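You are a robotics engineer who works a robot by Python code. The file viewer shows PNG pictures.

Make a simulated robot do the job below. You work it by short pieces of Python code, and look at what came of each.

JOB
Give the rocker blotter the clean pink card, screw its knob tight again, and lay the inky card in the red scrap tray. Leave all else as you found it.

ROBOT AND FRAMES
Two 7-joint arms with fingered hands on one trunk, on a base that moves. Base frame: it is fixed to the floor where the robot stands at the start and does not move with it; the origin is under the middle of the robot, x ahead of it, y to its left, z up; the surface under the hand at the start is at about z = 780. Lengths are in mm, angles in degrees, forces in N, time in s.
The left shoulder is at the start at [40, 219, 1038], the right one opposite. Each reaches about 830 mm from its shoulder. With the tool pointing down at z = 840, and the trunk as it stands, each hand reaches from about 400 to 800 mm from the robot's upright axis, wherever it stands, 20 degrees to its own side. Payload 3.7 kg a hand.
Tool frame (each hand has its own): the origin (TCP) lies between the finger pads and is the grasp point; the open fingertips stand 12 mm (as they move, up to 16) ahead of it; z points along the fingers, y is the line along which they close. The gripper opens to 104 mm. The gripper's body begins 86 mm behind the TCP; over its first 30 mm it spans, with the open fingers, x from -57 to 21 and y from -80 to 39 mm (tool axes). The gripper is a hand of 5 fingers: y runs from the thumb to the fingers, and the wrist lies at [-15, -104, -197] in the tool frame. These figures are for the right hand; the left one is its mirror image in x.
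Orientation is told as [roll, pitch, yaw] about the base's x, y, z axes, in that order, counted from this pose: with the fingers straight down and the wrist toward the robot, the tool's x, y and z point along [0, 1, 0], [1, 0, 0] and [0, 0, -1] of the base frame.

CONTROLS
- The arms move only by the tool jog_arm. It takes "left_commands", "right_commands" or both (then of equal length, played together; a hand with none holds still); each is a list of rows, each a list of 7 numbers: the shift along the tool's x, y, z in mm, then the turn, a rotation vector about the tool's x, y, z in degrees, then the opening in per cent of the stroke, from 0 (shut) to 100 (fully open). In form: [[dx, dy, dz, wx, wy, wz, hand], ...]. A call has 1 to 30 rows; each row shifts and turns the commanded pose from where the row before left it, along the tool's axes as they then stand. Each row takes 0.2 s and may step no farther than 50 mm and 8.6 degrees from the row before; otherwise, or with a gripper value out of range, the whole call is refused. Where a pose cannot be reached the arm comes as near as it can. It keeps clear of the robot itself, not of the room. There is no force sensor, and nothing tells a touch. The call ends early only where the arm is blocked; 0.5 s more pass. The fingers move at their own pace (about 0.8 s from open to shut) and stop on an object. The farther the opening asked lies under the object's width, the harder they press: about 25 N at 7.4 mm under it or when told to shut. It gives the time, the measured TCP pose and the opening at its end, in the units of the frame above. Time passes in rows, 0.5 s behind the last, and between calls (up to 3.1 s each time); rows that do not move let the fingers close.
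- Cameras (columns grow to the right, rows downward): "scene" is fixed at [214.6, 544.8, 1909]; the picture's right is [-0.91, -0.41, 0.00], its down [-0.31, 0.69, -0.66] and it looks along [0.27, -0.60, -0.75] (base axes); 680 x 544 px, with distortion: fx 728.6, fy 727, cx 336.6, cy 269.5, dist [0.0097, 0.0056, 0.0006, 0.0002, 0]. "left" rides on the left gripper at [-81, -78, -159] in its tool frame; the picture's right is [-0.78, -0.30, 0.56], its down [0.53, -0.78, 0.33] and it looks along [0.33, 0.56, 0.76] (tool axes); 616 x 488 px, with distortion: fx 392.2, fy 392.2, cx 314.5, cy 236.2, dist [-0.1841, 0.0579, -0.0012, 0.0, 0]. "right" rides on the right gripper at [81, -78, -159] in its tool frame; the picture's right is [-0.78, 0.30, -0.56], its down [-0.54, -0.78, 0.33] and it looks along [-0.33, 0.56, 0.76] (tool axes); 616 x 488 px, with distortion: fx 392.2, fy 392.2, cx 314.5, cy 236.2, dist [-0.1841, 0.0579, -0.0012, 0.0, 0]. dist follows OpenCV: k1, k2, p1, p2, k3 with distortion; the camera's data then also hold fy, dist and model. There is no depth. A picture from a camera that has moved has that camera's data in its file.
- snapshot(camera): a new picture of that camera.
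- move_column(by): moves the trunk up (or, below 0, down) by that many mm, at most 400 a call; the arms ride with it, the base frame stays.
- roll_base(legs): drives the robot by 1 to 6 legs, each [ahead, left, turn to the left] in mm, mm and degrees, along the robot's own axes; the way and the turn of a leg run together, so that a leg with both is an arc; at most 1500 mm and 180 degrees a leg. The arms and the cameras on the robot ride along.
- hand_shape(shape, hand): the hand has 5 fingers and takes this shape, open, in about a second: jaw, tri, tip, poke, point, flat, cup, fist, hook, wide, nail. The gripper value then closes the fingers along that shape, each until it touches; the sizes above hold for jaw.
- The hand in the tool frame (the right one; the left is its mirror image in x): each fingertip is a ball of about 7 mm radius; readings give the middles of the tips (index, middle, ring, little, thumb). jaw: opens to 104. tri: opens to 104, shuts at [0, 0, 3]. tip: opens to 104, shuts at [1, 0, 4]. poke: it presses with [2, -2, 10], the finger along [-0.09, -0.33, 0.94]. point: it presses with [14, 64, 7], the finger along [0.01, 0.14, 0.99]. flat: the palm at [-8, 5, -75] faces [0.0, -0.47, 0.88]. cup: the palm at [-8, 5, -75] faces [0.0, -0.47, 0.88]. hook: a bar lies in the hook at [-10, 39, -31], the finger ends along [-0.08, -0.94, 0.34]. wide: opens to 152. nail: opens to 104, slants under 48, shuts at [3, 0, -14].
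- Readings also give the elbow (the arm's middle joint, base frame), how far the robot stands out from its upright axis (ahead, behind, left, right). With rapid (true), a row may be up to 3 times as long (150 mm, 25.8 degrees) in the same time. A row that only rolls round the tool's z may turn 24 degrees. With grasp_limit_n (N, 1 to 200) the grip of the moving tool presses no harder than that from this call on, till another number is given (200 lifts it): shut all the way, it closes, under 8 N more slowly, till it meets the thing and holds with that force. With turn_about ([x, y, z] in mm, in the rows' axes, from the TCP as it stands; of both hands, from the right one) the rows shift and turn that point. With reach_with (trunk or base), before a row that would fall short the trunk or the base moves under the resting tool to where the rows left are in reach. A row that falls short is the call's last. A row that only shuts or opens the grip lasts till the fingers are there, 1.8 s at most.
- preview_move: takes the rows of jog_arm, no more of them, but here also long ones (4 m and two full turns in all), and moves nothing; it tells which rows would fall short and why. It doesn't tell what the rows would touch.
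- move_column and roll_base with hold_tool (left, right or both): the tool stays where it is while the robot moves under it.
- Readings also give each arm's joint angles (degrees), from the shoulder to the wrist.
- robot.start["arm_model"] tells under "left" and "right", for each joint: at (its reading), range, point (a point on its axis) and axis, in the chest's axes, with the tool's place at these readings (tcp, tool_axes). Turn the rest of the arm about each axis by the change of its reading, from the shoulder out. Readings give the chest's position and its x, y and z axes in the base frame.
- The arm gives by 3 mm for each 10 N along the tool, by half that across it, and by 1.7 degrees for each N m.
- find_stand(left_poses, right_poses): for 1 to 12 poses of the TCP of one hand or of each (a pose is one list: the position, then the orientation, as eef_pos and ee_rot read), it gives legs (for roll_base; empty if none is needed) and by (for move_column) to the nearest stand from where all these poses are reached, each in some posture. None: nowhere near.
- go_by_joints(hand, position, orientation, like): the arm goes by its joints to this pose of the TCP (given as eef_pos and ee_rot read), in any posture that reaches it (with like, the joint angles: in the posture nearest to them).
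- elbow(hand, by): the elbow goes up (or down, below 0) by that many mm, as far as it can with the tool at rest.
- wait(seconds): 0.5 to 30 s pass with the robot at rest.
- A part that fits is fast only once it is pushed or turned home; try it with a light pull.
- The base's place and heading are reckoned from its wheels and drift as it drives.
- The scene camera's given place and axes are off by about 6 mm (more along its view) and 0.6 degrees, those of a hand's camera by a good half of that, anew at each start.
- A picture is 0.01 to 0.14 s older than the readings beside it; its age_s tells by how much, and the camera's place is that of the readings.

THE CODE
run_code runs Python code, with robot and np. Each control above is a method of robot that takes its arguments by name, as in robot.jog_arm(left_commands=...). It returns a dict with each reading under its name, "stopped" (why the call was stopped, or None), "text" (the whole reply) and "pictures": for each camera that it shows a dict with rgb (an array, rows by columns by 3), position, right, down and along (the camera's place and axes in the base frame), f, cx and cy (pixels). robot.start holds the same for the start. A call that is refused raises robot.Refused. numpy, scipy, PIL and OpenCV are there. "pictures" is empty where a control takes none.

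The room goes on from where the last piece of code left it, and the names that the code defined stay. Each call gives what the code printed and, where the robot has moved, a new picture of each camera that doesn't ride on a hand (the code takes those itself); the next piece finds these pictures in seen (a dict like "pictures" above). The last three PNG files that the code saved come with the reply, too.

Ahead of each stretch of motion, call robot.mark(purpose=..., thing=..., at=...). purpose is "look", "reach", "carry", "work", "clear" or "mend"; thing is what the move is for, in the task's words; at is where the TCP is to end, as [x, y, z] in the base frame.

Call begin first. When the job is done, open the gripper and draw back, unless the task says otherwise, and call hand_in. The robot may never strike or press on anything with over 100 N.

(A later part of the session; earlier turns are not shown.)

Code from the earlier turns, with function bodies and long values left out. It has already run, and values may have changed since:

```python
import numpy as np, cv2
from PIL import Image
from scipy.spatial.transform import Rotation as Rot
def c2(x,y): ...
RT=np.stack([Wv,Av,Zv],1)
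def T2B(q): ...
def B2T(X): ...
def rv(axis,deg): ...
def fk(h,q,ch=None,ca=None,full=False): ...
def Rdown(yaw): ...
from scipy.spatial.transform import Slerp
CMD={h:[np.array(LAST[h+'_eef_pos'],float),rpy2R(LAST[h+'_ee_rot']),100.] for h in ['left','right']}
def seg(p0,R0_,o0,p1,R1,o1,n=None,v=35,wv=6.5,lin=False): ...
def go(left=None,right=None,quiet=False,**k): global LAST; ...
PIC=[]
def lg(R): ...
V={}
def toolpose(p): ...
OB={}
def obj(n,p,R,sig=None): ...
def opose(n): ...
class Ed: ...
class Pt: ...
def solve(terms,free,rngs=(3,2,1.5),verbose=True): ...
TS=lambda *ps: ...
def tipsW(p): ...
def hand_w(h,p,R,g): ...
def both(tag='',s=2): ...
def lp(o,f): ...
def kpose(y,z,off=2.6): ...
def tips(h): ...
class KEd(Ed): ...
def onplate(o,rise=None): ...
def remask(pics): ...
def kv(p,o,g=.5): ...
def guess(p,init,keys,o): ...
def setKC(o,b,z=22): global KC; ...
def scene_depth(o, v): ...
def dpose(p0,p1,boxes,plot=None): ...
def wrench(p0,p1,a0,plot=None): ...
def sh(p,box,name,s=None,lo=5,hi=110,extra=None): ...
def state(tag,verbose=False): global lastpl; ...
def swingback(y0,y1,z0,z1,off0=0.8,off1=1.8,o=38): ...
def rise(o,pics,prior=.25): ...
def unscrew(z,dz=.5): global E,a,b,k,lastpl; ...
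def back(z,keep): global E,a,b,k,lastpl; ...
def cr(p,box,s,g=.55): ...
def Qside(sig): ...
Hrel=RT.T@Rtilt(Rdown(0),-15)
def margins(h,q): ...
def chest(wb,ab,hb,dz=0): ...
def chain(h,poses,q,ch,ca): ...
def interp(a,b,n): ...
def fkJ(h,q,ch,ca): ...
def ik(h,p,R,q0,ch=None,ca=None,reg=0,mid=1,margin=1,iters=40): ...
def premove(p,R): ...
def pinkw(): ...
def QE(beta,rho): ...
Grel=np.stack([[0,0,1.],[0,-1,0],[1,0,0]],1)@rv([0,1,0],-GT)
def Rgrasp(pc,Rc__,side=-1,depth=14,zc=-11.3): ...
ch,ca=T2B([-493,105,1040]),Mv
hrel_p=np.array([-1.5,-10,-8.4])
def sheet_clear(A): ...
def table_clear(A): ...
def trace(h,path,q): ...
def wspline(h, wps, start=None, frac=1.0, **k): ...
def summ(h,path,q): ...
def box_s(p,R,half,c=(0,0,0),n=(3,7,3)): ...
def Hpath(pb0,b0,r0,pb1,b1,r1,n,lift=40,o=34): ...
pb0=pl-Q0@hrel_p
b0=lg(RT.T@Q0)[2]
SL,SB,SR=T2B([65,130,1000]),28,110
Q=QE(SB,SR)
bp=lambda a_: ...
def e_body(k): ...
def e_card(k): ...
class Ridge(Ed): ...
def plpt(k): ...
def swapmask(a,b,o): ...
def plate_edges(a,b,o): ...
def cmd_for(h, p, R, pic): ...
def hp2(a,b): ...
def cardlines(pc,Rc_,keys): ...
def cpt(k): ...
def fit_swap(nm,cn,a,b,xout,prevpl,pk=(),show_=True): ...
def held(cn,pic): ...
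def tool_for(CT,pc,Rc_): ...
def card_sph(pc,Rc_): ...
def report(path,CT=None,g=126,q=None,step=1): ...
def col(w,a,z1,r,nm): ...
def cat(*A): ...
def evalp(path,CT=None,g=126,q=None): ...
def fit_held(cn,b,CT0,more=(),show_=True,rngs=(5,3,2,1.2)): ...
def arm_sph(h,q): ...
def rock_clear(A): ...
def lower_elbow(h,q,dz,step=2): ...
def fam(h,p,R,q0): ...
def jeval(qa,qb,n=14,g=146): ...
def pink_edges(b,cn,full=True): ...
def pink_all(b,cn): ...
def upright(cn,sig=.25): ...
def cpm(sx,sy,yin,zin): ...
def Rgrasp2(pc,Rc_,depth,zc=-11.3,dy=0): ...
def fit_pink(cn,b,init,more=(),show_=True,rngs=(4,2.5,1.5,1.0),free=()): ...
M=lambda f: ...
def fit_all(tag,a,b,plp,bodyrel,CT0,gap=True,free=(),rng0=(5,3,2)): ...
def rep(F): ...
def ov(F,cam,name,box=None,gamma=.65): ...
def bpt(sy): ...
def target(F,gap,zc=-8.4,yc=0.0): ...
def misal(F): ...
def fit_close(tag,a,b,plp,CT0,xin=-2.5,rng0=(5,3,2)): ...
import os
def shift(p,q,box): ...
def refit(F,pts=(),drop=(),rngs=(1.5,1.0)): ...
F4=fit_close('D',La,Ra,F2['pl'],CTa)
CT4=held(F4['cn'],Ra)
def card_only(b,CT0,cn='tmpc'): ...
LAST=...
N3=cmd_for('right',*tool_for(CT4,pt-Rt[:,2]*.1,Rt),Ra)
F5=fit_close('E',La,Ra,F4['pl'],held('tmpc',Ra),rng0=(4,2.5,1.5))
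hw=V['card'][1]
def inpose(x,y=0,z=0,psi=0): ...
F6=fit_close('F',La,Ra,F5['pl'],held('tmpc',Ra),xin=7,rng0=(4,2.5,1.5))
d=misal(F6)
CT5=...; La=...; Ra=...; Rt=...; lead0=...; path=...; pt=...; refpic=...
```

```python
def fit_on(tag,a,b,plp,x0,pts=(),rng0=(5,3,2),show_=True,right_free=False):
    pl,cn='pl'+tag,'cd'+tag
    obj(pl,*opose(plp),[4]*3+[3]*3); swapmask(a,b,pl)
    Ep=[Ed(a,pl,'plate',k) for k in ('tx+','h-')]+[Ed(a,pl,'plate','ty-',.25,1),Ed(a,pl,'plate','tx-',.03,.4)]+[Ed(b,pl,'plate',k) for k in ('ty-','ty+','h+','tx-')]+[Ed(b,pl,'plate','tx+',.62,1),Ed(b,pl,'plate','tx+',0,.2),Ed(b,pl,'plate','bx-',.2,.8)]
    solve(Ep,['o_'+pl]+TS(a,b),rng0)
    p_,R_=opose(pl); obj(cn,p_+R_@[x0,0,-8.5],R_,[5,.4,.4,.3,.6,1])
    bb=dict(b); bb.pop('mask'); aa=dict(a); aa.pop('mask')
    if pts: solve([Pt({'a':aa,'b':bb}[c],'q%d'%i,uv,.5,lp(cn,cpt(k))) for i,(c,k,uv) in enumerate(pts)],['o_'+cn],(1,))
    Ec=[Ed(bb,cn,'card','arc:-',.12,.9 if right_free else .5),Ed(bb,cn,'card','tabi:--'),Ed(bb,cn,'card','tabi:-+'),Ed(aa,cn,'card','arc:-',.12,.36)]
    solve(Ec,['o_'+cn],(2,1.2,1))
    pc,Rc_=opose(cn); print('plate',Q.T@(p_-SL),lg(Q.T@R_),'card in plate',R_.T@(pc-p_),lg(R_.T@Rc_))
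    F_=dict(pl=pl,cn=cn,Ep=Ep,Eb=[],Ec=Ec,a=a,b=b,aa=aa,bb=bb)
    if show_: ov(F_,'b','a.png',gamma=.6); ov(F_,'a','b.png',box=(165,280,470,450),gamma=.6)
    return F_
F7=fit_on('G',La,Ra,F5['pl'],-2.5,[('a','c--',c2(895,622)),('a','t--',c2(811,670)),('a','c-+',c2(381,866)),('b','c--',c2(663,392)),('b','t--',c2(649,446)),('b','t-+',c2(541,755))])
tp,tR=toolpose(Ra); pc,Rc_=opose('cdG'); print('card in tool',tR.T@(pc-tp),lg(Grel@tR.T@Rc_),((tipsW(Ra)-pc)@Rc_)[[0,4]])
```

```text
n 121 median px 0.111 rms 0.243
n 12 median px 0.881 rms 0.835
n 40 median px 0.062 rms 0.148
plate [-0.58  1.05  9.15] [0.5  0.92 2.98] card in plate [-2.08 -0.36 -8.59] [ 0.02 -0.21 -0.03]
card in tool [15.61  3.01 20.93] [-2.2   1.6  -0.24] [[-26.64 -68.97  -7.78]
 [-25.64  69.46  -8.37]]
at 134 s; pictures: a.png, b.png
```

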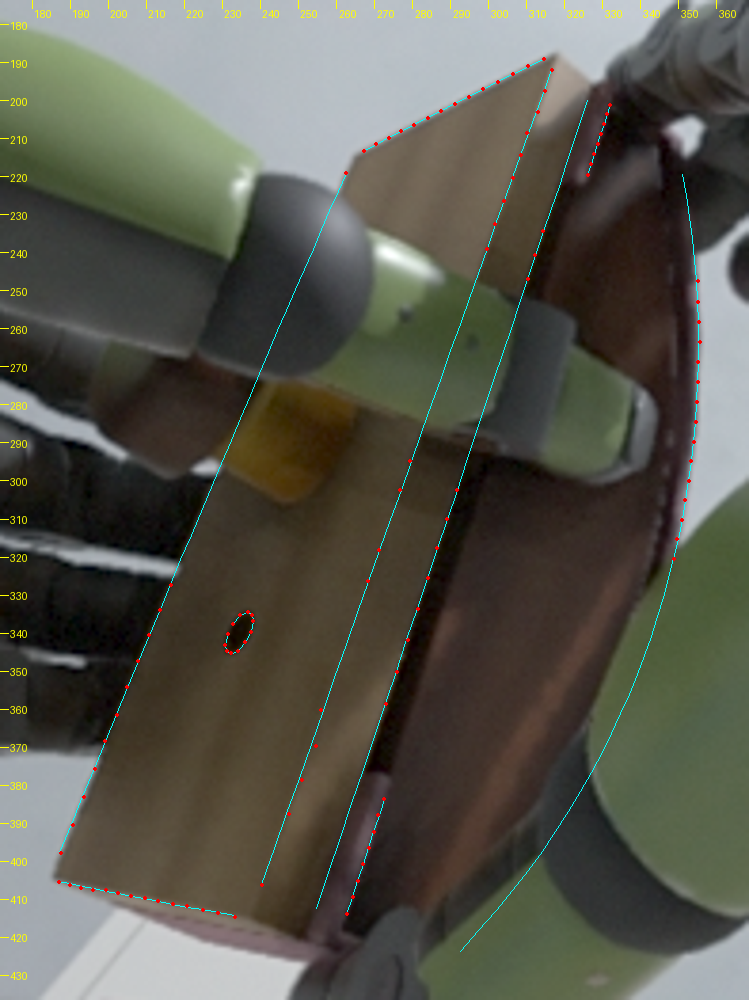

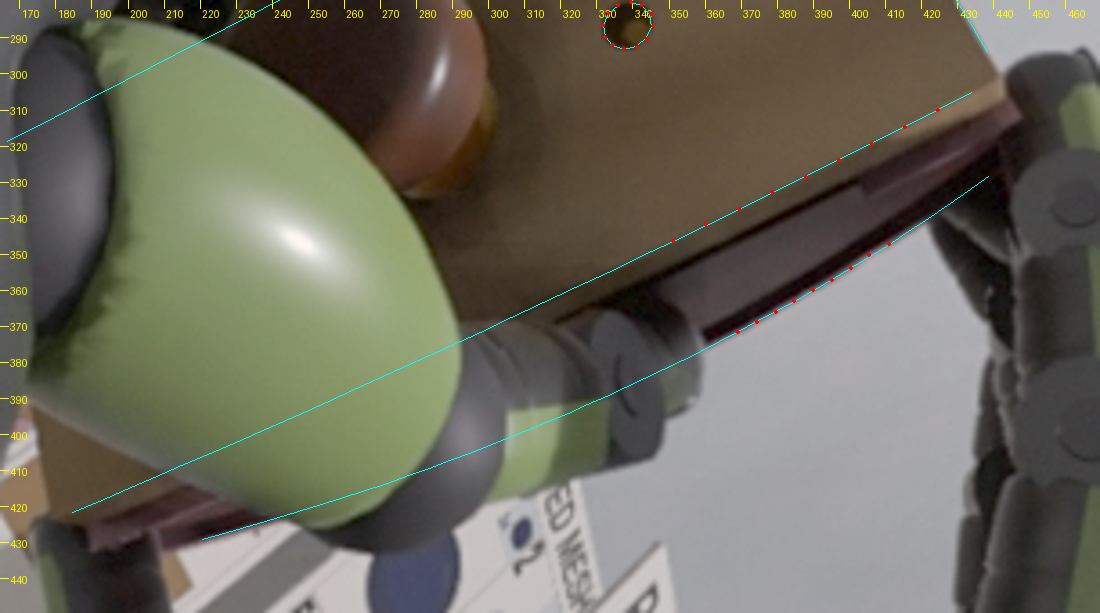

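```python
CT7=held('cdG',Ra); pp,Rp__=opose(F5['pl'])
print('plate now in unloaded plate',Rp__.T@(opose('plG')[0]-pp),lg(Rp__.T@opose('plG')[1]))
pg,Rg_=opose('plG'); Rmid=Rot.from_matrix([Rp__,Rg_],).mean(weights=[.7,.3]).as_matrix()
dx=(Rp__.T@(pg-pp))[0]
NF=cmd_for('right',*tool_for(CT7,pp+Rp__@[dx*.5+.5,0,-8.3],Rmid),Ra)
print(Rp__.T@(NF[0]-CMD['right'][0]),lg(NF[1]@CMD['right'][1].T)@Rp__)
go(right=[(*NF,72),(*NF,72),(*NF,92)]); print(tips('right'))
La,Ra=both('in3')
F8=fit_on('H',La,Ra,'plG',0,right_free=False)
```

```text
plate now in unloaded plate [0.38 0.6  0.62] [ 1.18 -0.04 -0.04]
[ 2.33 -0.63 -0.28] [-0.85  0.24  0.06]
right T [  50.06  108.66 1001.2 ] err [-0.77  0.   -0.18] rot err [-0.13  0.13  0.01] open 139.7 q [9.6, 2.9, -10.9, 122.2, -141.3, 7.7, 127.7]
[[  5.9  76.9  -9.4]
 [-10.3  77.3  -8.2]
 [-28.   77.2 -11.2]
 [-44.1  72.2 -31. ]
 [  0.8 -77.3  -8.7]]
n 121 median px 0.102 rms 0.284
n 37 median px 0.088 rms 0.221
plate [-0.65  0.74  8.09] [-0.45  0.7   2.35] card in plate [-0.01 -0.17 -8.41] [-0.11 -0.12 -0.31]
at 135 s; pictures: scene, r.png, a.png, b.png
```

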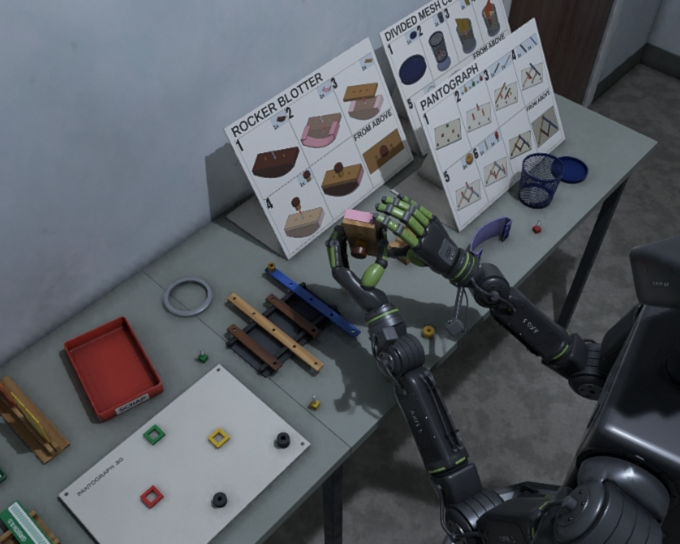

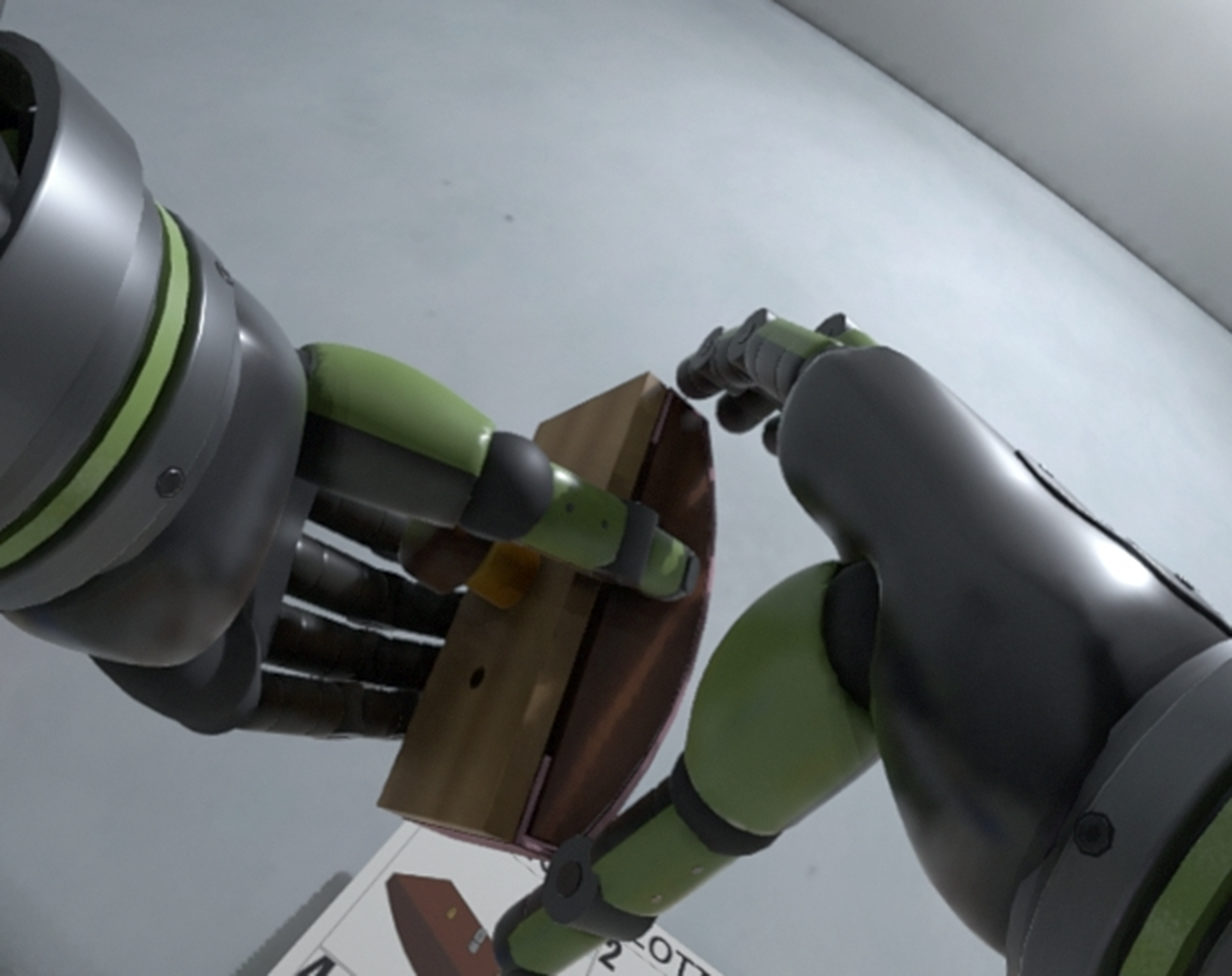

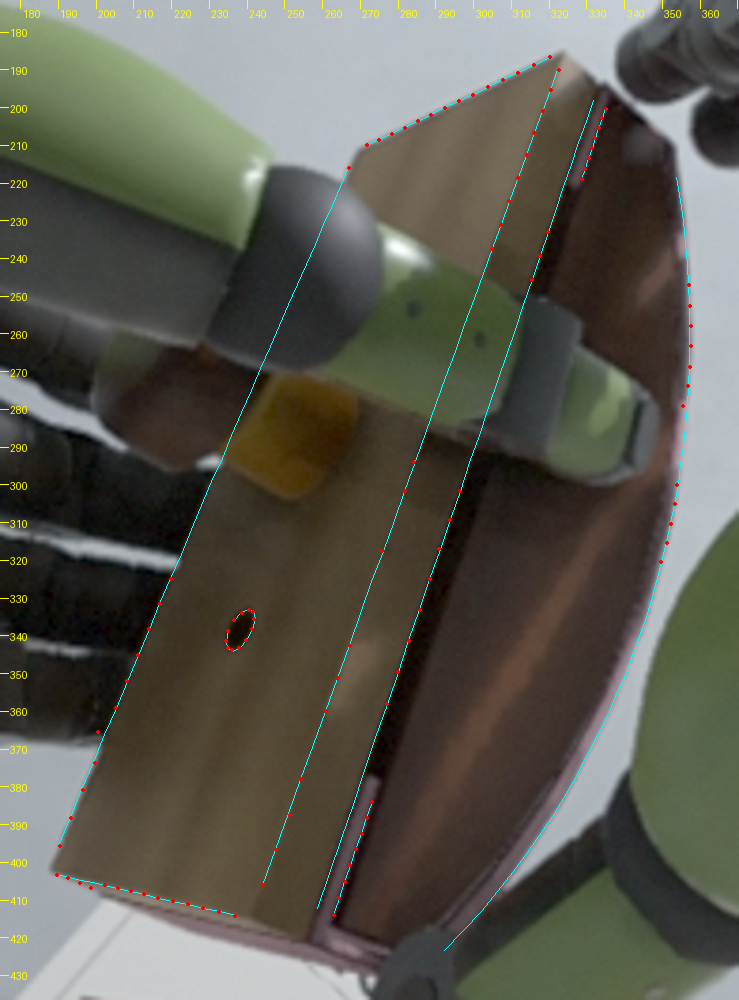

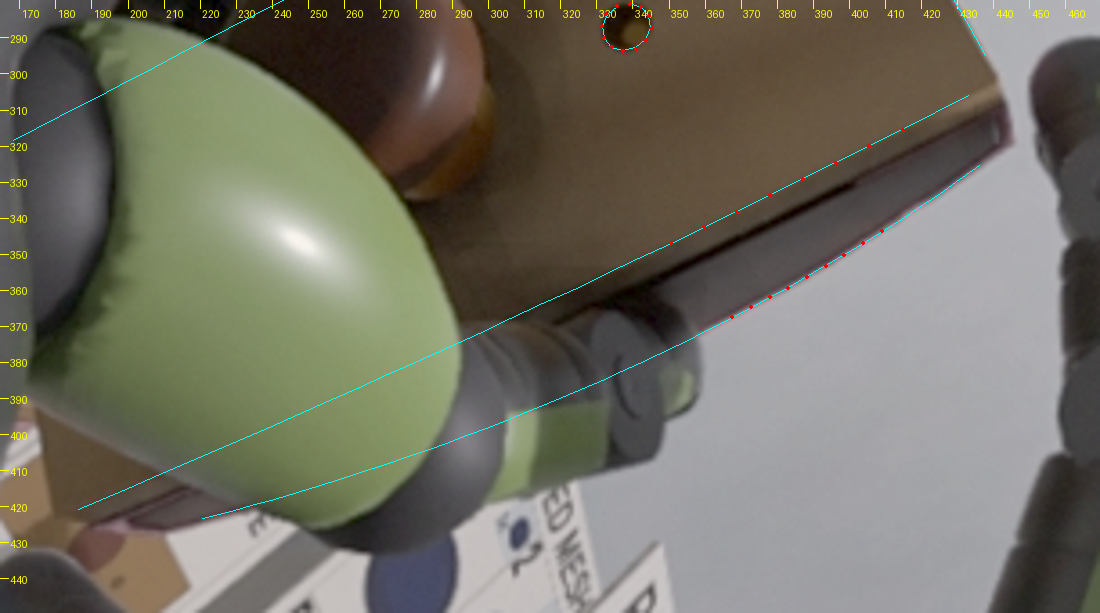

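```python
for i,p in enumerate(PIC):
    if p['cam']=='left':
        rd=p['rd']; c_=p['cmd']
        print(i,p['tag'],B2T(c_['left'][0]).round(1),c_['left'][2],lg(Rdown(0).T@c_['left'][1]).round(1),rd['left_opening'],'| R',B2T(c_['right'][0]).round(1),c_['right'][2],np.round(rd['right_joint angles']).astype(int).tolist()) if i>8 and i<100 else None
print(B2T(pb0),b0,hrel_p,lg(Hrel))
```

```text
10 q1 [  4.8  47.  809.4] 42 [  0.1 -42.    0.3] 48.7 | R [  2.9   1.  848.8] 16 [-56, 121, 40, 82, 148, -80, -104]
12 back [  4.8  47.  809.4] 42 [  0.1 -42.    0.3] 47.5 | R [  3.6   4.6 848.3] 44 [-15, 119, -2, 120, 91, -26, 25]
14 closed2 [  4.8  47.  809.4] 42 [  0.1 -42.    0.3] 47.5 | R [  8.   -0.4 848.3] 0 [-15, 118, -1, 119, 93, -27, 22]
16 t30 [  4.8  47.  809.4] 42 [  0.1 -42.    0.3] 47.5 | R [  9.2   1.  848.3] 0 [-29, 107, 20, 106, 123, -44, -37]
18 open [  4.8  47.  809.4] 42 [  0.1 -42.    0.3] 48.1 | R [  6.    2.5 848.3] 46 [-20, 107, 10, 112, 111, -38, -15]
20 reseat [  4.8  47.  809.4] 64 [  0.1 -42.    0.3] 68.6 | R [  2.5   0.5 856. ] 46 [-62, 130, 44, 74, 145, -96, -127]
22 H closed [  4.6  38.3 811.7] 34 [  1.2 -42.    3.2] 46.6 | R [  4.    2.2 848.7] 38.0 [-62, 130, 44, 74, 145, -94, -125]
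24 c [  4.6  38.3 811.7] 34 [  1.2 -42.    3.2] 45.5 | R [  4.3   0.6 847.8] 0 [-62, 130, 44, 74, 145, -94, -125]
26 y160 [  4.6  38.3 811.7] 34 [  1.2 -42.    3.2] 45.0 | R [  4.1   0.6 847.8] 0 [-63, 131, 44, 73, 143, -97, -131]
28 y168 [  4.6  38.3 811.7] 34 [  1.2 -42.    3.2] 44.9 | R [  4.    0.6 847.8] 0 [-64, 133, 45, 72, 141, -100, -137]
30 y178 [  4.6  38.3 811.7] 34 [  1.2 -42.    3.2] 44.8 | R [  3.8   0.7 847.8] 0 [-64, 135, 46, 72, 138, -103, -144]
32 y188 [  4.6  38.3 811.7] 34 [  1.2 -42.    3.2] 44.1 | R [  3.7   0.7 847.8] 0 [-64, 138, 44, 73, 135, -104, -152]
34 y198 [  4.6  38.3 811.7] 34 [  1.2 -42.    3.2] 45.0 | R [  3.5   0.6 847.8] 0 [-63, 138, 45, 76, 131, -106, -159]
36 back [  4.6  38.3 811.7] 34 [  1.2 -42.    3.2] 44.4 | R [  3.8  -0.3 866. ] 42 [-12, 109, 4, 116, 104, -38, -1]
38 reseat2 [  4.6  38.3 811.7] 60 [  1.2 -42.    3.2] 63.4 | R [  3.8  -0.3 866. ] 42 [-12, 109, 4, 116, 104, -38, -1]
40 H [  4.9  38.9 811. ] 34 [  0.5 -42.    1.3] 47.3 | R [  3.3   2.3 848. ] 40.0 [-14, 115, 0, 119, 95, -30, 16]
42 y50 [  4.9  38.9 811. ] 34 [  0.5 -42.    1.3] 44.6 | R [  3.3   1.  847. ] 10 [-17, 108, 6, 114, 107, -37, -9]
44 y62 [  4.9  38.9 811. ] 34 [  0.5 -42.    1.3] 44.7 | R [  3.    0.6 847. ] 10 [-24, 105, 16, 109, 118, -43, -30]
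46 open [  4.9  38.9 811. ] 34 [  0.5 -42.    1.3] 44.5 | R [  5.3  -0.6 847.3] 33 [-25, 106, 16, 108, 119, -43, -31]
48 closed [  4.9  38.9 811. ] 34 [  0.5 -42.    1.3] 44.5 | R [  5.3  -0.6 847.3] 0 [-25, 105, 16, 108, 119, -43, -31]
50 y70 [  4.9  38.9 811. ] 34 [  0.5 -42.    1.3] 44.3 | R [  5.3  -0.5 847.3] 0 [-31, 106, 22, 104, 126, -47, -44]
52 y78 [  4.9  38.9 811. ] 34 [  0.5 -42.    1.3] 44.1 | R [  5.3  -0.4 847.3] 0 [-36, 108, 26, 101, 133, -51, -56]
54 y84 [  4.9  38.9 811. ] 34 [  0.5 -42.    1.3] 44.1 | R [  5.3  -0.3 847.3] 0 [-39, 109, 29, 98, 136, -55, -63]
56 y90 [  4.9  38.9 811. ] 34 [  0.5 -42.    1.3] 44.1 | R [  5.3  -0.3 847.3] 0 [-43, 110, 31, 95, 140, -58, -70]
58 y98 [  4.9  38.9 811. ] 34 [  0.5 -42.    1.3] 44.1 | R [  4.1  -0.4 847.3] 0 [-46, 112, 34, 92, 143, -63, -79]
60 y106 [  4.9  38.9 811. ] 34 [  0.5 -42.    1.3] 44.1 | R [  3.6  -0.6 847.3] 0 [-50, 115, 36, 89, 145, -68, -87]
62 y120 [  4.9  38.9 811. ] 34 [  0.5 -42.    1.3] 44.1 | R [  2.7  -1.5 847.4] 0 [-55, 119, 39, 83, 148, -77, -100]
64 y150 [  4.9  38.9 811. ] 34 [  0.5 -42.    1.3] 44.1 | R [  3.5  -2.4 847.6] 0 [-62, 128, 44, 74, 146, -93, -123]
66 y206 [  4.9  38.9 811. ] 34 [  0.5 -42.    1.3] 44.1 | R [  5.1  -1.  847.9] 0 [-64, 139, 47, 77, 126, -107, -164]
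68 open [  4.9  38.9 811. ] 34 [  0.5 -42.    1.3] 44.1 | R [  3.6   1.1 848. ] 38 [-14, 113, 1, 118, 94, -32, 16]
70 end [  4.9  38.9 811. ] 34 [  0.5 -42.    1.3] 44.2 | R [  4.8  -3.3 848.1] 0 [-64, 138, 46, 77, 126, -107, -164]
72 open [  4.9  38.9 811. ] 34 [  0.5 -42.    1.3] 44.5 | R [  3.2  -0.8 848.1] 38 [-13, 112, 0, 119, 93, -32, 16]
74 end [  4.9  38.9 811. ] 34 [  0.5 -42.    1.3] 44.5 | R [  5.7  -2.1 848.5] 0 [-64, 139, 47, 77, 126, -107, -164]
76 open [  4.9  38.9 811. ] 34 [  0.5 -42.    1.3] 44.5 | R [  4.2   0.4 848.5] 38 [-13, 112, 1, 118, 94, -33, 16]
78 after base [ -2.6  13.6 897. ] 72.0 [ -0. -15.  -0.] 73.8 | R [ -46.6 -170.4  985. ] 60.0 [22, 115, -8, 122, 109, -55, 15]
80 hover [ -2.6  13.6 897. ] 72.0 [ -0. -15.  -0.] 73.8 | R [ -10. -150. 1000.] 100 [74, 71, -36, 120, 73, -104, 49]
82 top grip [  3.   -8.  806.6] 34 [  0.3 -15.    2.4] 44.2 | R [ -10. -150. 1000.] 100 [74, 71, -36, 120, 73, -105, 49]
84 swap pre [  65.8  125.3 1012.3] 34 [ -30.4 -122.   -15.8] 43.2 | R [   0.7   83.8 1003.9] 100.0 [29, 49, -53, 131, -79, -47, 88]
87 x [  65.8  125.3 1012.3] 34 [ -30.4 -122.   -15.8] 43.2 | R [   0.7   83.8 1003.9] 100.0 [29, 49, -53, 131, -79, -47, 88]
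89 inkgrip [  65.8  125.3 1012.3] 34 [ -30.4 -122.   -15.8] 43.3 | R [  56.7  114.8 1004. ] 76 [36, 41, -52, 120, -73, -42, 84]
91 inkpull [  65.8  125.3 1012.3] 34 [ -30.4 -122.   -15.8] 43.3 | R [  34.4  103.6 1005. ] 76.0 [34, 44, -52, 125, -72, -44, 82]
93 inkgrip2 [  65.8  125.3 1012.3] 34 [ -30.4 -122.   -15.8] 42.9 | R [  43.3  106.4 1005.2] 76 [34, 43, -52, 123, -74, -43, 83]
95 inkpull2 [  65.8  125.3 1012.3] 34 [ -30.4 -122.   -15.8] 42.9 | R [  25.4   97.4 1006. ] 72.0 [32, 45, -52, 127, -73, -45, 81]
97 inkhover [  65.8  125.3 1012.3] 34 [ -30.4 -122.   -15.8] 42.9 | R [ -22.8 -173.2  840.5] 72.0 [-16, 106, 3, 106, -44, 51, 99]
99 inkdown [  65.8  125.3 1012.3] 34 [ -30.4 -122.   -15.8] 43.0 | R [ -22.2 -173.2  827.4] 96 [-22, 106, 6, 104, -43, 50, 97]
[  4.95   1.94 815.05] -2.386364962407894 [ -1.5 -10.   -8.4] [119.27 119.27 -15.7 ]
at 135 s; pictures: none, as the robot has not moved
```

```python
print([n for n in OB if n.startswith('pl')])
for n in OB:
    if n.startswith('pl') and n[2:].isdigit() and int(n[2:])<50:
        p_,R_=opose(n); print(n,B2T(p_).round(1),lg(RT.T@R_).round(1),end=' ; ')
print()
for i in (12,20,38,40,42,66,76):
    p=PIC[i]; print(i,p['tag'],np.array(p['rd']['left_fingertips']).round(1).tolist(),'\n    T',np.array([B2T(x) for x in tipsW(p)]).round(1).tolist())
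for i,n in ((76,'a.png'),(77,'b.png')):
    g=(255*(PIC[i]['rgb']/255.)**.7).astype(np.uint8); Image.fromarray(g).resize((1232,976),Image.LANCZOS).save(n)
```

```text
['plate0', 'pl3', 'pl4', 'pl5', 'pl6', 'pl7', 'pl8', 'pl9', 'pl10', 'pl11', 'pl12', 'pl13', 'pl14', 'pl15', 'pl16', 'pl17', 'pl18', 'pl19', 'pl20', 'pl21', 'pl22', 'pl23', 'pl24', 'pl25', 'pl26', 'pl27', 'pl28', 'pl29', 'pl30', 'pl31', 'pl32', 'pl33', 'pl34', 'pl35', 'pl36', 'pl37', 'pl40', 'pl50', 'pl51', 'pl52', 'pl53', 'pl54', 'pl55', 'plA', 'plB', 'plC', 'plD', 'plE', 'plF', 'plG', 'plH']
pl3 [  5.9   2.6 822.7] [-0.2 -0.3 -0.9] ; pl4 [ 12.1   4.5 824. ] [-2.1  2.   1.8] ; pl5 [  6.    2.5 822.6] [-0.1 -0.1 -0.3] ; pl6 [  6.5   2.8 822.9] [-0.7  0.1 -0.1] ; pl7 [ -2.4   1.2 824.6] [-0.6 -5.5 -5.6] ; pl8 [  1.9  -1.1 824. ] [ 1.8 -2.8 -4. ] ; pl9 [  3.2   1.3 822.5] [ 0.3 -0.  -3.4] ; pl10 [  3.8   0.1 822.3] [ 0.5  0.4 -2.9] ; pl11 [  3.4   0.7 823.7] [ 0.6 -0.2 -3.2] ; pl12 [  3.2  -0.6 822.4] [ 1.3 -0.7 -3.7] ; pl13 [  2.6  -0.8 822.5] [ 1.5 -0.6 -2.9] ; pl14 [  2.8  -0.6 823.4] [ 1.8 -1.1 -2.6] ; pl15 [  1.6  -0.6 821.4] [ 1.6  0.1 -2.2] ; pl16 [ 14.7  -0.7 825.8] [ 0.  -6.1  1. ] ; pl17 [  7.6  -3.  825.1] [3.4 3.7 0.6] ; pl18 [  4.6   0.6 822.6] [-0.3 -0.4 -1.4] ; pl19 [  4.8   0.1 822.8] [ 0.5 -0.1 -1.3] ; pl20 [  5.   -0.1 822.7] [ 0.5 -0.6 -0.1] ; pl21 [  6.2  -0.6 823.1] [0.4 0.1 0.8] ; pl22 [  5.4  -0.  822.8] [ 0.1 -0.7 -0.7] ; pl23 [  5.    0.  822.8] [ 0.1 -0.5 -1. ] ; pl24 [  4.8   0.4 822.8] [-0.  -0.5 -0.7] ; pl25 [  5.2   0.9 822.4] [-0.1 -0.3 -0.3] ; pl26 [  4.9   0.8 822.9] [-0.  -0.3 -0.3] ; pl27 [  5.4   0.8 822.7] [ 0.1 -0.1 -0.2] ; pl28 [  5.6   1.1 822.7] [ 0.1 -0.4 -0.2] ; pl29 [  5.5   0.5 822.8] [ 0.5 -0.4 -0.3] ; pl30 [  5.1  -0.2 822.2] [ 1.1 -0.3 -0.3] ; pl31 [  4.8  -0.4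 823. ] [ 1.9  0.2 -0.1] ; pl32 [  5.6  -0.1 822.9] [0.9 0.5 0.1] ; pl33 [  4.8  -0.3 822.9] [ 1.1 -0.1 -0.3] ; pl34 [  5.    1.  825.3] [-1.6  4.  -0.1] ; pl35 [  4.6  -0.4 823.2] [ 1.4 -0.2 -0.5] ; pl36 [  5.    0.5 823.5] [ 1.1  0.1 -0.3] ; pl37 [  3.2  -0.  823.7] [ 1.9  1.  -2.5] ; pl40 [  5.2   1.9 823.1] [ 0.2 -0.1 -2.4] ; 
12 back [[-6.4, 34.0, 4.1], [11.3, 34.2, 4.6], [27.0, 27.6, 0.5], [42.1, 28.8, -11.9], [-0.3, -29.8, 3.5]] 
    T [[38.6, 38.9, 809.8], [38.9, 51.8, 797.6], [32.4, 66.3, 790.2], [33.8, 85.8, 789.3], [-25.2, 44.5, 806.1]]
20 reseat [[-6.2, 39.6, 4.1], [11.3, 41.2, 4.3], [27.5, 41.7, 0.0], [42.7, 40.9, -12.2], [0.1, -40.6, 2.2]] 
    T [[43.9, 39.1, 810.5], [45.6, 51.9, 798.6], [46.2, 66.9, 791.0], [45.5, 86.3, 789.9], [-36.3, 45.7, 807.7]]
38 reseat2 [[-5.7, 38.6, 4.0], [10.8, 39.4, 4.3], [28.4, 39.3, -0.3], [43.0, 40.6, -11.8], [0.4, -39.5, 3.1]] 
    T [[42.1, 28.9, 812.8], [43.6, 40.9, 801.5], [44.5, 57.0, 793.2], [46.9, 75.5, 792.0], [-35.5, 38.7, 809.5]]
40 H [[-7.5, 33.9, 4.7], [10.6, 33.7, 4.2], [27.8, 32.3, 1.1], [42.5, 31.0, -13.5], [-1.1, -28.8, 3.2]] 
    T [[37.6, 29.3, 812.9], [37.8, 43.1, 801.1], [36.8, 58.0, 791.9], [36.0, 78.7, 792.9], [-24.9, 36.7, 809.8]]
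42 y50 [[-6.1, 33.1, 4.5], [10.5, 32.5, 3.3], [27.6, 30.3, 0.1], [42.7, 29.9, -13.4], [-0.7, -30.3, 3.2]] 
    T [[37.1, 30.5, 812.1], [36.8, 43.6, 801.9], [34.9, 58.5, 792.8], [35.0, 78.8, 792.7], [-26.2, 36.9, 809.5]]
66 y206 [[-6.1, 33.1, 4.5], [10.2, 33.2, 4.3], [28.0, 30.1, -0.2], [42.7, 29.9, -13.4], [-0.8, -30.4, 2.3]] 
    T [[37.6, 30.8, 811.8], [38.0, 43.0, 801.0], [35.2, 59.3, 792.5], [35.5, 79.1, 792.5], [-25.7, 37.7, 810.1]]
76 open [[-5.2, 32.9, 3.4], [11.7, 32.9, 3.1], [28.1, 26.4, -0.2], [42.7, 29.9, -13.4], [-0.6, -29.2, 3.5]] 
    T [[36.7, 31.9, 812.5], [36.9, 44.6, 801.5], [30.8, 59.2, 793.0], [34.8, 78.8, 793.0], [-25.3, 36.8, 809.6]]
at 135 s; pictures: a.png, b.png
```

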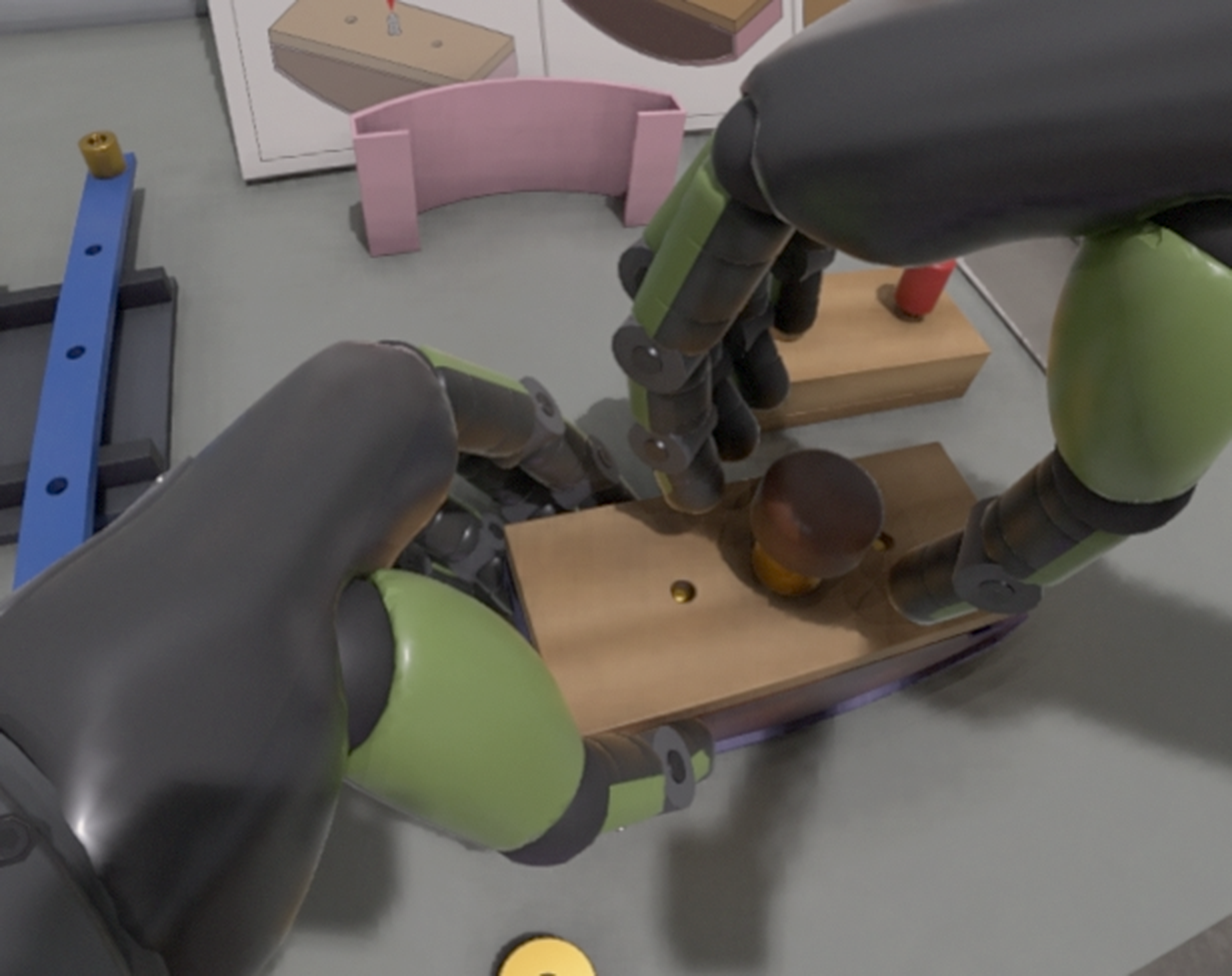

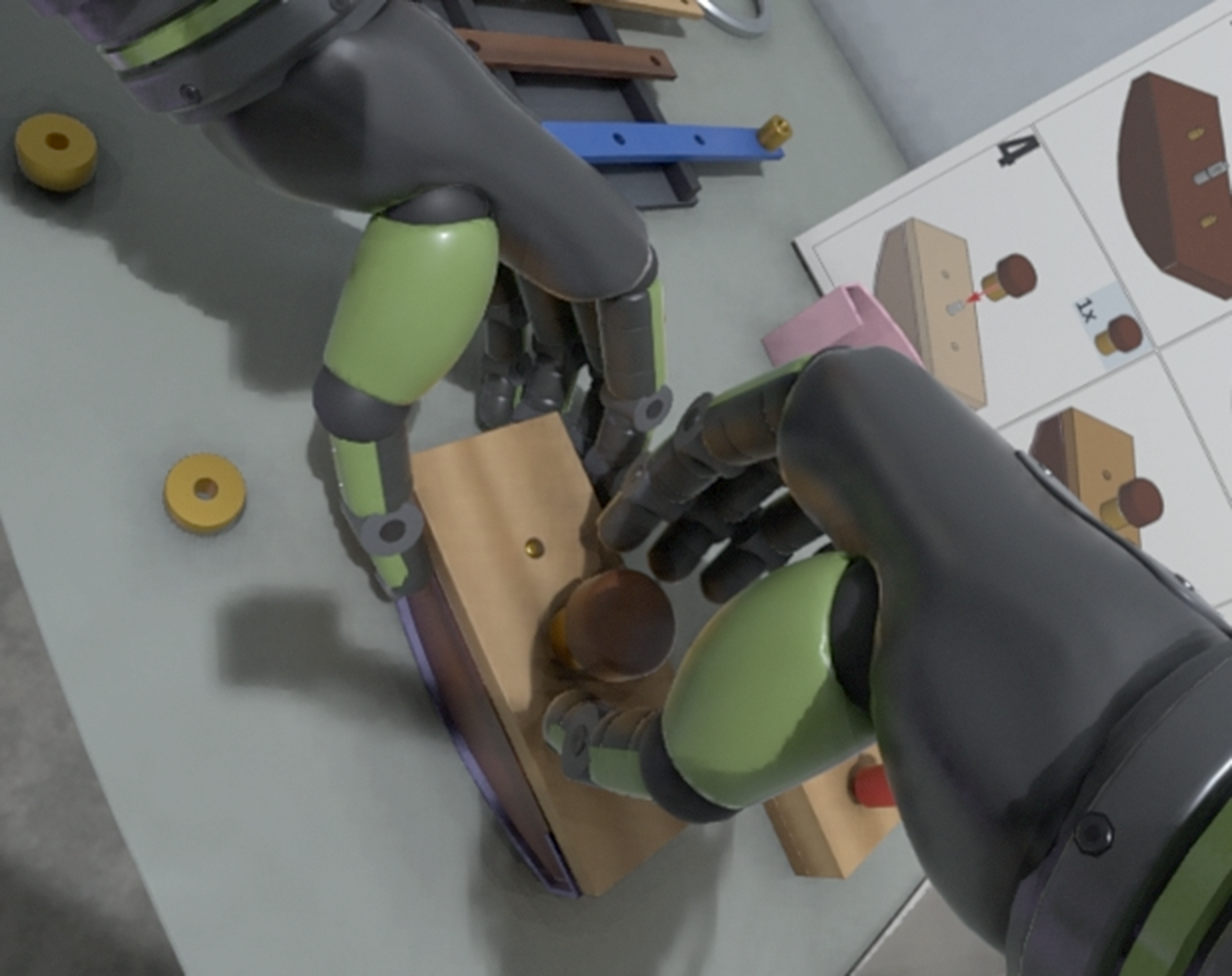

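```python
KC=T2B([5,2,0])*[1,1,0]
def sweep(q0,y0,ys):
    q,e=ik('right',*kpose(y0,848,1.5),q0,ch,ca); out=[]
    for y in ys:
        q,e=ik('right',*kpose(y,848,1.5),q,ch,ca,iters=14); out.append((y,round(margins('right',q)),round(e,1),q.round(0).astype(int).tolist()))
    return out
for q0 in ([64,62,-41,97,-78,84,131],[64,62,-41,97,102,-84,-49],[-16,106,3,106,-44,51,99],[-40,110,30,95,140,-58,-70]):
    print(q0)
    for o in sweep(q0,90,np.arange(90,29,-7.5))[::-1][::4]+sweep(q0,90,np.arange(90,211,7.5))[4::2]: print('   ',o)
```

```text
[64, 62, -41, 97, -78, 84, 131]
    (np.float64(30.0), 22, np.float64(0.0), [117, 59, -121, 122, 67, -51, 54])
    (np.float64(60.0), 1, np.float64(1.0), [132, 53, -144, 112, -68, 29, 171])
    (np.float64(90.0), 34, np.float64(0.0), [81, 59, -77, 99, -70, 67, 138])
    (np.float64(120.0), 32, np.float64(0.0), [87, 50, -85, 85, -57, 83, 105])
    (np.float64(135.0), 25, np.float64(0.0), [91, 45, -92, 78, -52, 90, 90])
    (np.float64(150.0), 20, np.float64(0.0), [97, 39, -102, 73, -47, 95, 74])
    (np.float64(165.0), 16, np.float64(0.0), [102, 33, -112, 69, -43, 99, 59])
    (np.float64(180.0), 12, np.float64(0.0), [106, 28, -120, 67, -42, 103, 44])
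    (np.float64(195.0), 10, np.float64(0.0), [108, 24, -124, 67, -45, 105, 31])
    (np.float64(210.0), 9, np.float64(0.0), [110, 21, -127, 69, -49, 106, 19])
[64, 62, -41, 97, 102, -84, -49]
    (np.float64(30.0), 22, np.float64(0.0), [70, 61, -66, 122, 61, -73, 42])
    (np.float64(60.0), 32, np.float64(0.0), [67, 62, -60, 112, 84, -65, -1])
    (np.float64(90.0), 39, np.float64(0.0), [66, 55, -57, 99, 102, -76, -40])
    (np.float64(120.0), 25, np.float64(0.0), [76, 48, -67, 85, 115, -90, -71])
    (np.float64(135.0), 21, np.float64(0.0), [84, 45, -79, 78, 121, -94, -87])
    (np.float64(150.0), 16, np.float64(0.0), [92, 40, -92, 73, 127, -99, -103])
    (np.float64(165.0), 13, np.float64(0.0), [98, 35, -104, 69, 132, -102, -118])
    (np.float64(180.0), 10, np.float64(0.0), [102, 29, -113, 67, 133, -105, -133])
    (np.float64(195.0), 8, np.float64(0.0), [105, 25, -118, 67, 132, -107, -147])
    (np.float64(210.0), 6, np.float64(0.0), [106, 23, -120, 69, 127, -109, -158])
[-16, 106, 3, 106, -44, 51, 99]
    (np.float64(30.0), 15, np.float64(0.0), [-44, 132, 33, 122, 68, -35, 64])
    (np.float64(60.0), 6, np.float64(0.0), [-38, 141, 17, 112, -30, 15, 143])
    (np.float64(90.0), 12, np.float64(0.0), [-50, 135, 31, 99, -22, 41, 107])
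    (np.float64(120.0), 6, np.float64(0.0), [-58, 141, 37, 85, -18, 64, 81])
    (np.float64(135.0), 2, np.float64(0.0), [-62, 145, 41, 78, -21, 75, 70])
    (np.float64(150.0), 1, np.float64(12.9), [-65, 146, 46, 73, -26, 85, 61])
    (np.float64(165.0), 1, np.float64(38.4), [-65, 146, 49, 70, -30, 93, 51])
    (np.float64(180.0), 1, np.float64(56.7), [-65, 146, 51, 69, -36, 99, 41])
    (np.float64(195.0), 1, np.float64(68.6), [-65, 146, 54, 70, -43, 103, 31])
    (np.float64(210.0), 1, np.float64(75.2), [-65, 146, 56, 72, -50, 106, 21])
[-40, 110, 30, 95, 140, -58, -70]
    (np.float64(30.0), 15, np.float64(0.0), [-45, 132, 34, 122, 68, -35, 63])
    (np.float64(60.0), 18, np.float64(0.0), [-46, 129, 32, 112, 116, -26, -10])
    (np.float64(90.0), 10, np.float64(0.0), [-56, 129, 43, 99, 144, -45, -62])
    (np.float64(120.0), 3, np.float64(0.0), [-63, 137, 47, 85, 153, -67, -93])
    (np.float64(135.0), 1, np.float64(0.3), [-65, 142, 47, 78, 154, -77, -106])
    (np.float64(150.0), 1, np.float64(13.1), [-65, 146, 46, 73, 154, -85, -119])
    (np.float64(165.0), 1, np.float64(38.4), [-65, 146, 49, 70, 150, -93, -129])
    (np.float64(180.0), 1, np.float64(56.7), [-65, 146, 51, 69, 144, -99, -139])
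    (np.float64(195.0), 1, np.float64(68.6), [-65, 146, 54, 70, 137, -103, -149])
    (np.float64(210.0), 1, np.float64(75.2), [-65, 146, 56, 72, 130, -106, -159])
at 135 s; pictures: none, as the robot has not moved
```

```python
pp_,Rp_=opose('plH'); Lh=hand_w('left',*toolpose(La),43.1); BOX=(pp_+Rp_@[0,0,-22],Rp_,[27,64,22])
p0,R0c,_=CMD['right']; back=(p0-Rp_[:,0]*35,R0c)
qB=trace('right',seg(p0,R0c,92,*back,92,n=2),LAST['right_joint angles'])[-1][0]; qB[4:]=np.array(LAST['right_joint angles'])[4:]; qB[:4]=[4,4,-10,128]; print(qB.round(0))
WAIT=(T2B([0,-120,935]),Rdown(150))
mR=Slerp([0,1],Rot.from_matrix([R0c,Rdown(100)])); M=lambda f:mR(f).as_matrix()
for tgt,f in [((10,0,1000),0),((10,-10,995),.1),((15,-25,990),.2),((20,-40,985),.3)]:
    res=[]
    for q in fam('right',T2B(tgt),M(f),[10,10,-15,125,45,-15,-55]):
        if q[5]>0 or q[4]<0: continue
        m=jeval(qB,q,g=140); P_=m[:,7:]; u=(P_[-1]-P_[0])/np.linalg.norm(P_[-1]-P_[0]); dev=np.linalg.norm(np.cross(P_-P_[0],u),axis=1).max()
        res.append((dev,q.round(0),m[1:,:7].min(0).round(0),round(margins('right',q))))
    res.sort(key=lambda x:x[0]); print(tgt,f)
    for x in res[:3]: print('   ',round(x[0]),x[1],x[2],x[3])
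```

```text
[   4.    4.  -10.  128. -141.    8.  128.]
(10, 0, 1000) 0
    8 [ -4.  24.   1. 133.   1.  -1.   7.] [ 49.  20.  84. 227.  90. 264.  74.] 11
    9 [ -4.  24.   1. 133.   9.  -1.  -2.] [ 49.  20.  84. 227.  90. 264.  74.] 11
    10 [ -4.  24.   1. 133.  18.  -1. -10.] [ 49.  20.  84. 227.  90. 265.  74.] 11
(10, -10, 995) 0.1
    8 [ -5.  41.   3. 135.   2.  -6.  20.] [ 48.  21.  83. 203.  88. 264.  75.] 9
    9 [ -5.  40.   3. 135.  10.  -6.  11.] [ 48.  21.  82. 203.  88. 264.  75.] 9
    10 [ -5.  40.   4. 135.  18.  -6.   3.] [ 48.  22.  82. 203.  88. 264.  75.] 9
(15, -25, 990) 0.2
    5 [ -7.  57.   7. 133.  31.  -5.   5.] [ 43.  21.  72. 191.  80. 261.  71.] 11
    6 [ -7.  56.   7. 133.  40.  -5.  -3.] [ 44.  21.  72. 190.  80. 262.  71.] 11
    6 [ -7.  58.   7. 133.  23.  -4.  14.] [ 42.  20.  73. 191.  79. 261.  71.] 11
(20, -40, 985) 0.3
    19 [-14.  73.  14. 129. 123.  -4. -74.] [ 35.  20.  55. 178.  70. 248.  64.] 15
    19 [-14.  74.  14. 129. 132.  -3. -82.] [ 34.  21.  55. 178.  69. 248.  63.] 15
    19 [-15.  75.  14. 129. 141.  -3. -91.] [ 35.  21.  55. 178.  68. 248.  63.] 15
at 135 s; pictures: none, as the robot has not moved
```

```python
def fam2(h,p,R,q0):
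    q,e=ik(h,p,R,q0,ch,ca); out=[q]
    if e>1: return []
    for dz in(300,-300): out+=[qq for d,qq in lower_elbow(h,q,dz,5)[:30:3] if margins(h,qq)>8]
    return out
res=[]
for yw in (40,70,100):
  mR=Slerp([0,1],Rot.from_matrix([R0c,Rdown(yw)]))
  for f in (.25,.4,.6,.8,1):
    for tgt in [(10,-50,985),(25,-80,965),(-5,-110,950),(-20,-60,1000)]:
        R=mR(f).as_matrix()
        for q in fam2('right',T2B(tgt),R,[40,45,-40,125,70,-45,-20]):
            if q[5]>-22 or q[4]<10 or q[1]>72 or q[0]<15: continue
            P_=np.array([fk('right',qB+(q-qB)*t,ch,ca)[0] for t in np.linspace(0,1,9)]); u=(P_[-1]-P_[0])/np.linalg.norm(P_[-1]-P_[0]); dev=np.linalg.norm(np.cross(P_-P_[0],u),axis=1).max()
            res.append((dev,yw,f,tgt,q,R))
res.sort(key=lambda x:x[0])
for dev,yw,f,tgt,q,R in res[:14]:
    m=jeval(qB,q,g=140); print(round(dev),yw,f,tgt,q.round(0),m[1:,:7].min(0).round(0),round(margins('right',q)))
```

```text
87 70 0.25 (25, -80, 965) [ 15.   1.  40. 130.  73. -72. -62.] [ 67.  29.  28.  22.  30. 202.  70.] 14
97 100 0.4 (25, -80, 965) [ 16.  27.  30. 120.  87. -74. -57.] [ 68.  26.  44.  -5.  46. 173.  75.] 24
97 100 0.4 (25, -80, 965) [ 21.  20.  34. 120.  82. -84. -58.] [ 67.  27.  43. -16.  45. 166.  74.] 24
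99 70 0.4 (10, -50, 985) [ 19.  17.  29. 134.  65. -78. -38.] [ 68.  27.  75.  83.  77. 234.  84.] 10
100 70 0.4 (25, -80, 965) [ 20.  14.  35. 129.  68. -82. -47.] [ 68.  28.  48.  19.  50. 198.  83.] 15
101 70 0.6 (10, -50, 985) [ 20.  68.   5. 127.  84. -52. -15.] [ 65.  22.  71. 184.  82. 234.  80.] 17
101 100 0.4 (25, -80, 965) [ 27.  12.  39. 120.  77. -94. -60.] [ 67.  30.  42. -22.  44. 160.  74.] 21
102 40 0.25 (25, -80, 965) [ 20. -11.  45. 134.  62. -77. -62.] [ 67.  32.  27.  31.  29. 212.  75.] 10
104 70 0.4 (10, -50, 985) [ 24.   9.  32. 134.  62. -87. -42.] [ 67.  30.  71.  50.  73. 224.  86.] 10
108 40 0.4 (25, -80, 965) [ 18.   8.  33. 136.  53. -78. -37.] [ 67.  29.  53.  49.  55. 231.  85.] 8
108 40 0.6 (25, -80, 965) [ 16.  51.  14. 132.  59. -67.   1.] [ 71.  24.  76. 144.  78. 236.  81.] 12
108 70 0.4 (25, -80, 965) [ 26.   6.  39. 129.  65. -91. -51.] [ 67.  32.  44.   9.  46. 191.  85.] 15
110 70 0.4 (10, -50, 985) [ 30.   1.  37. 134.  59. -96. -47.] [ 67.  33.  66.  38.  68. 217.  88.] 10
111 40 0.25 (-5, -110, 950) [ 15.  -8.  51. 136.  71. -79. -62.] [ 70.  35.   4.  37.   6. 219.  58.] 8
at 135 s; pictures: none, as the robot has not moved
```

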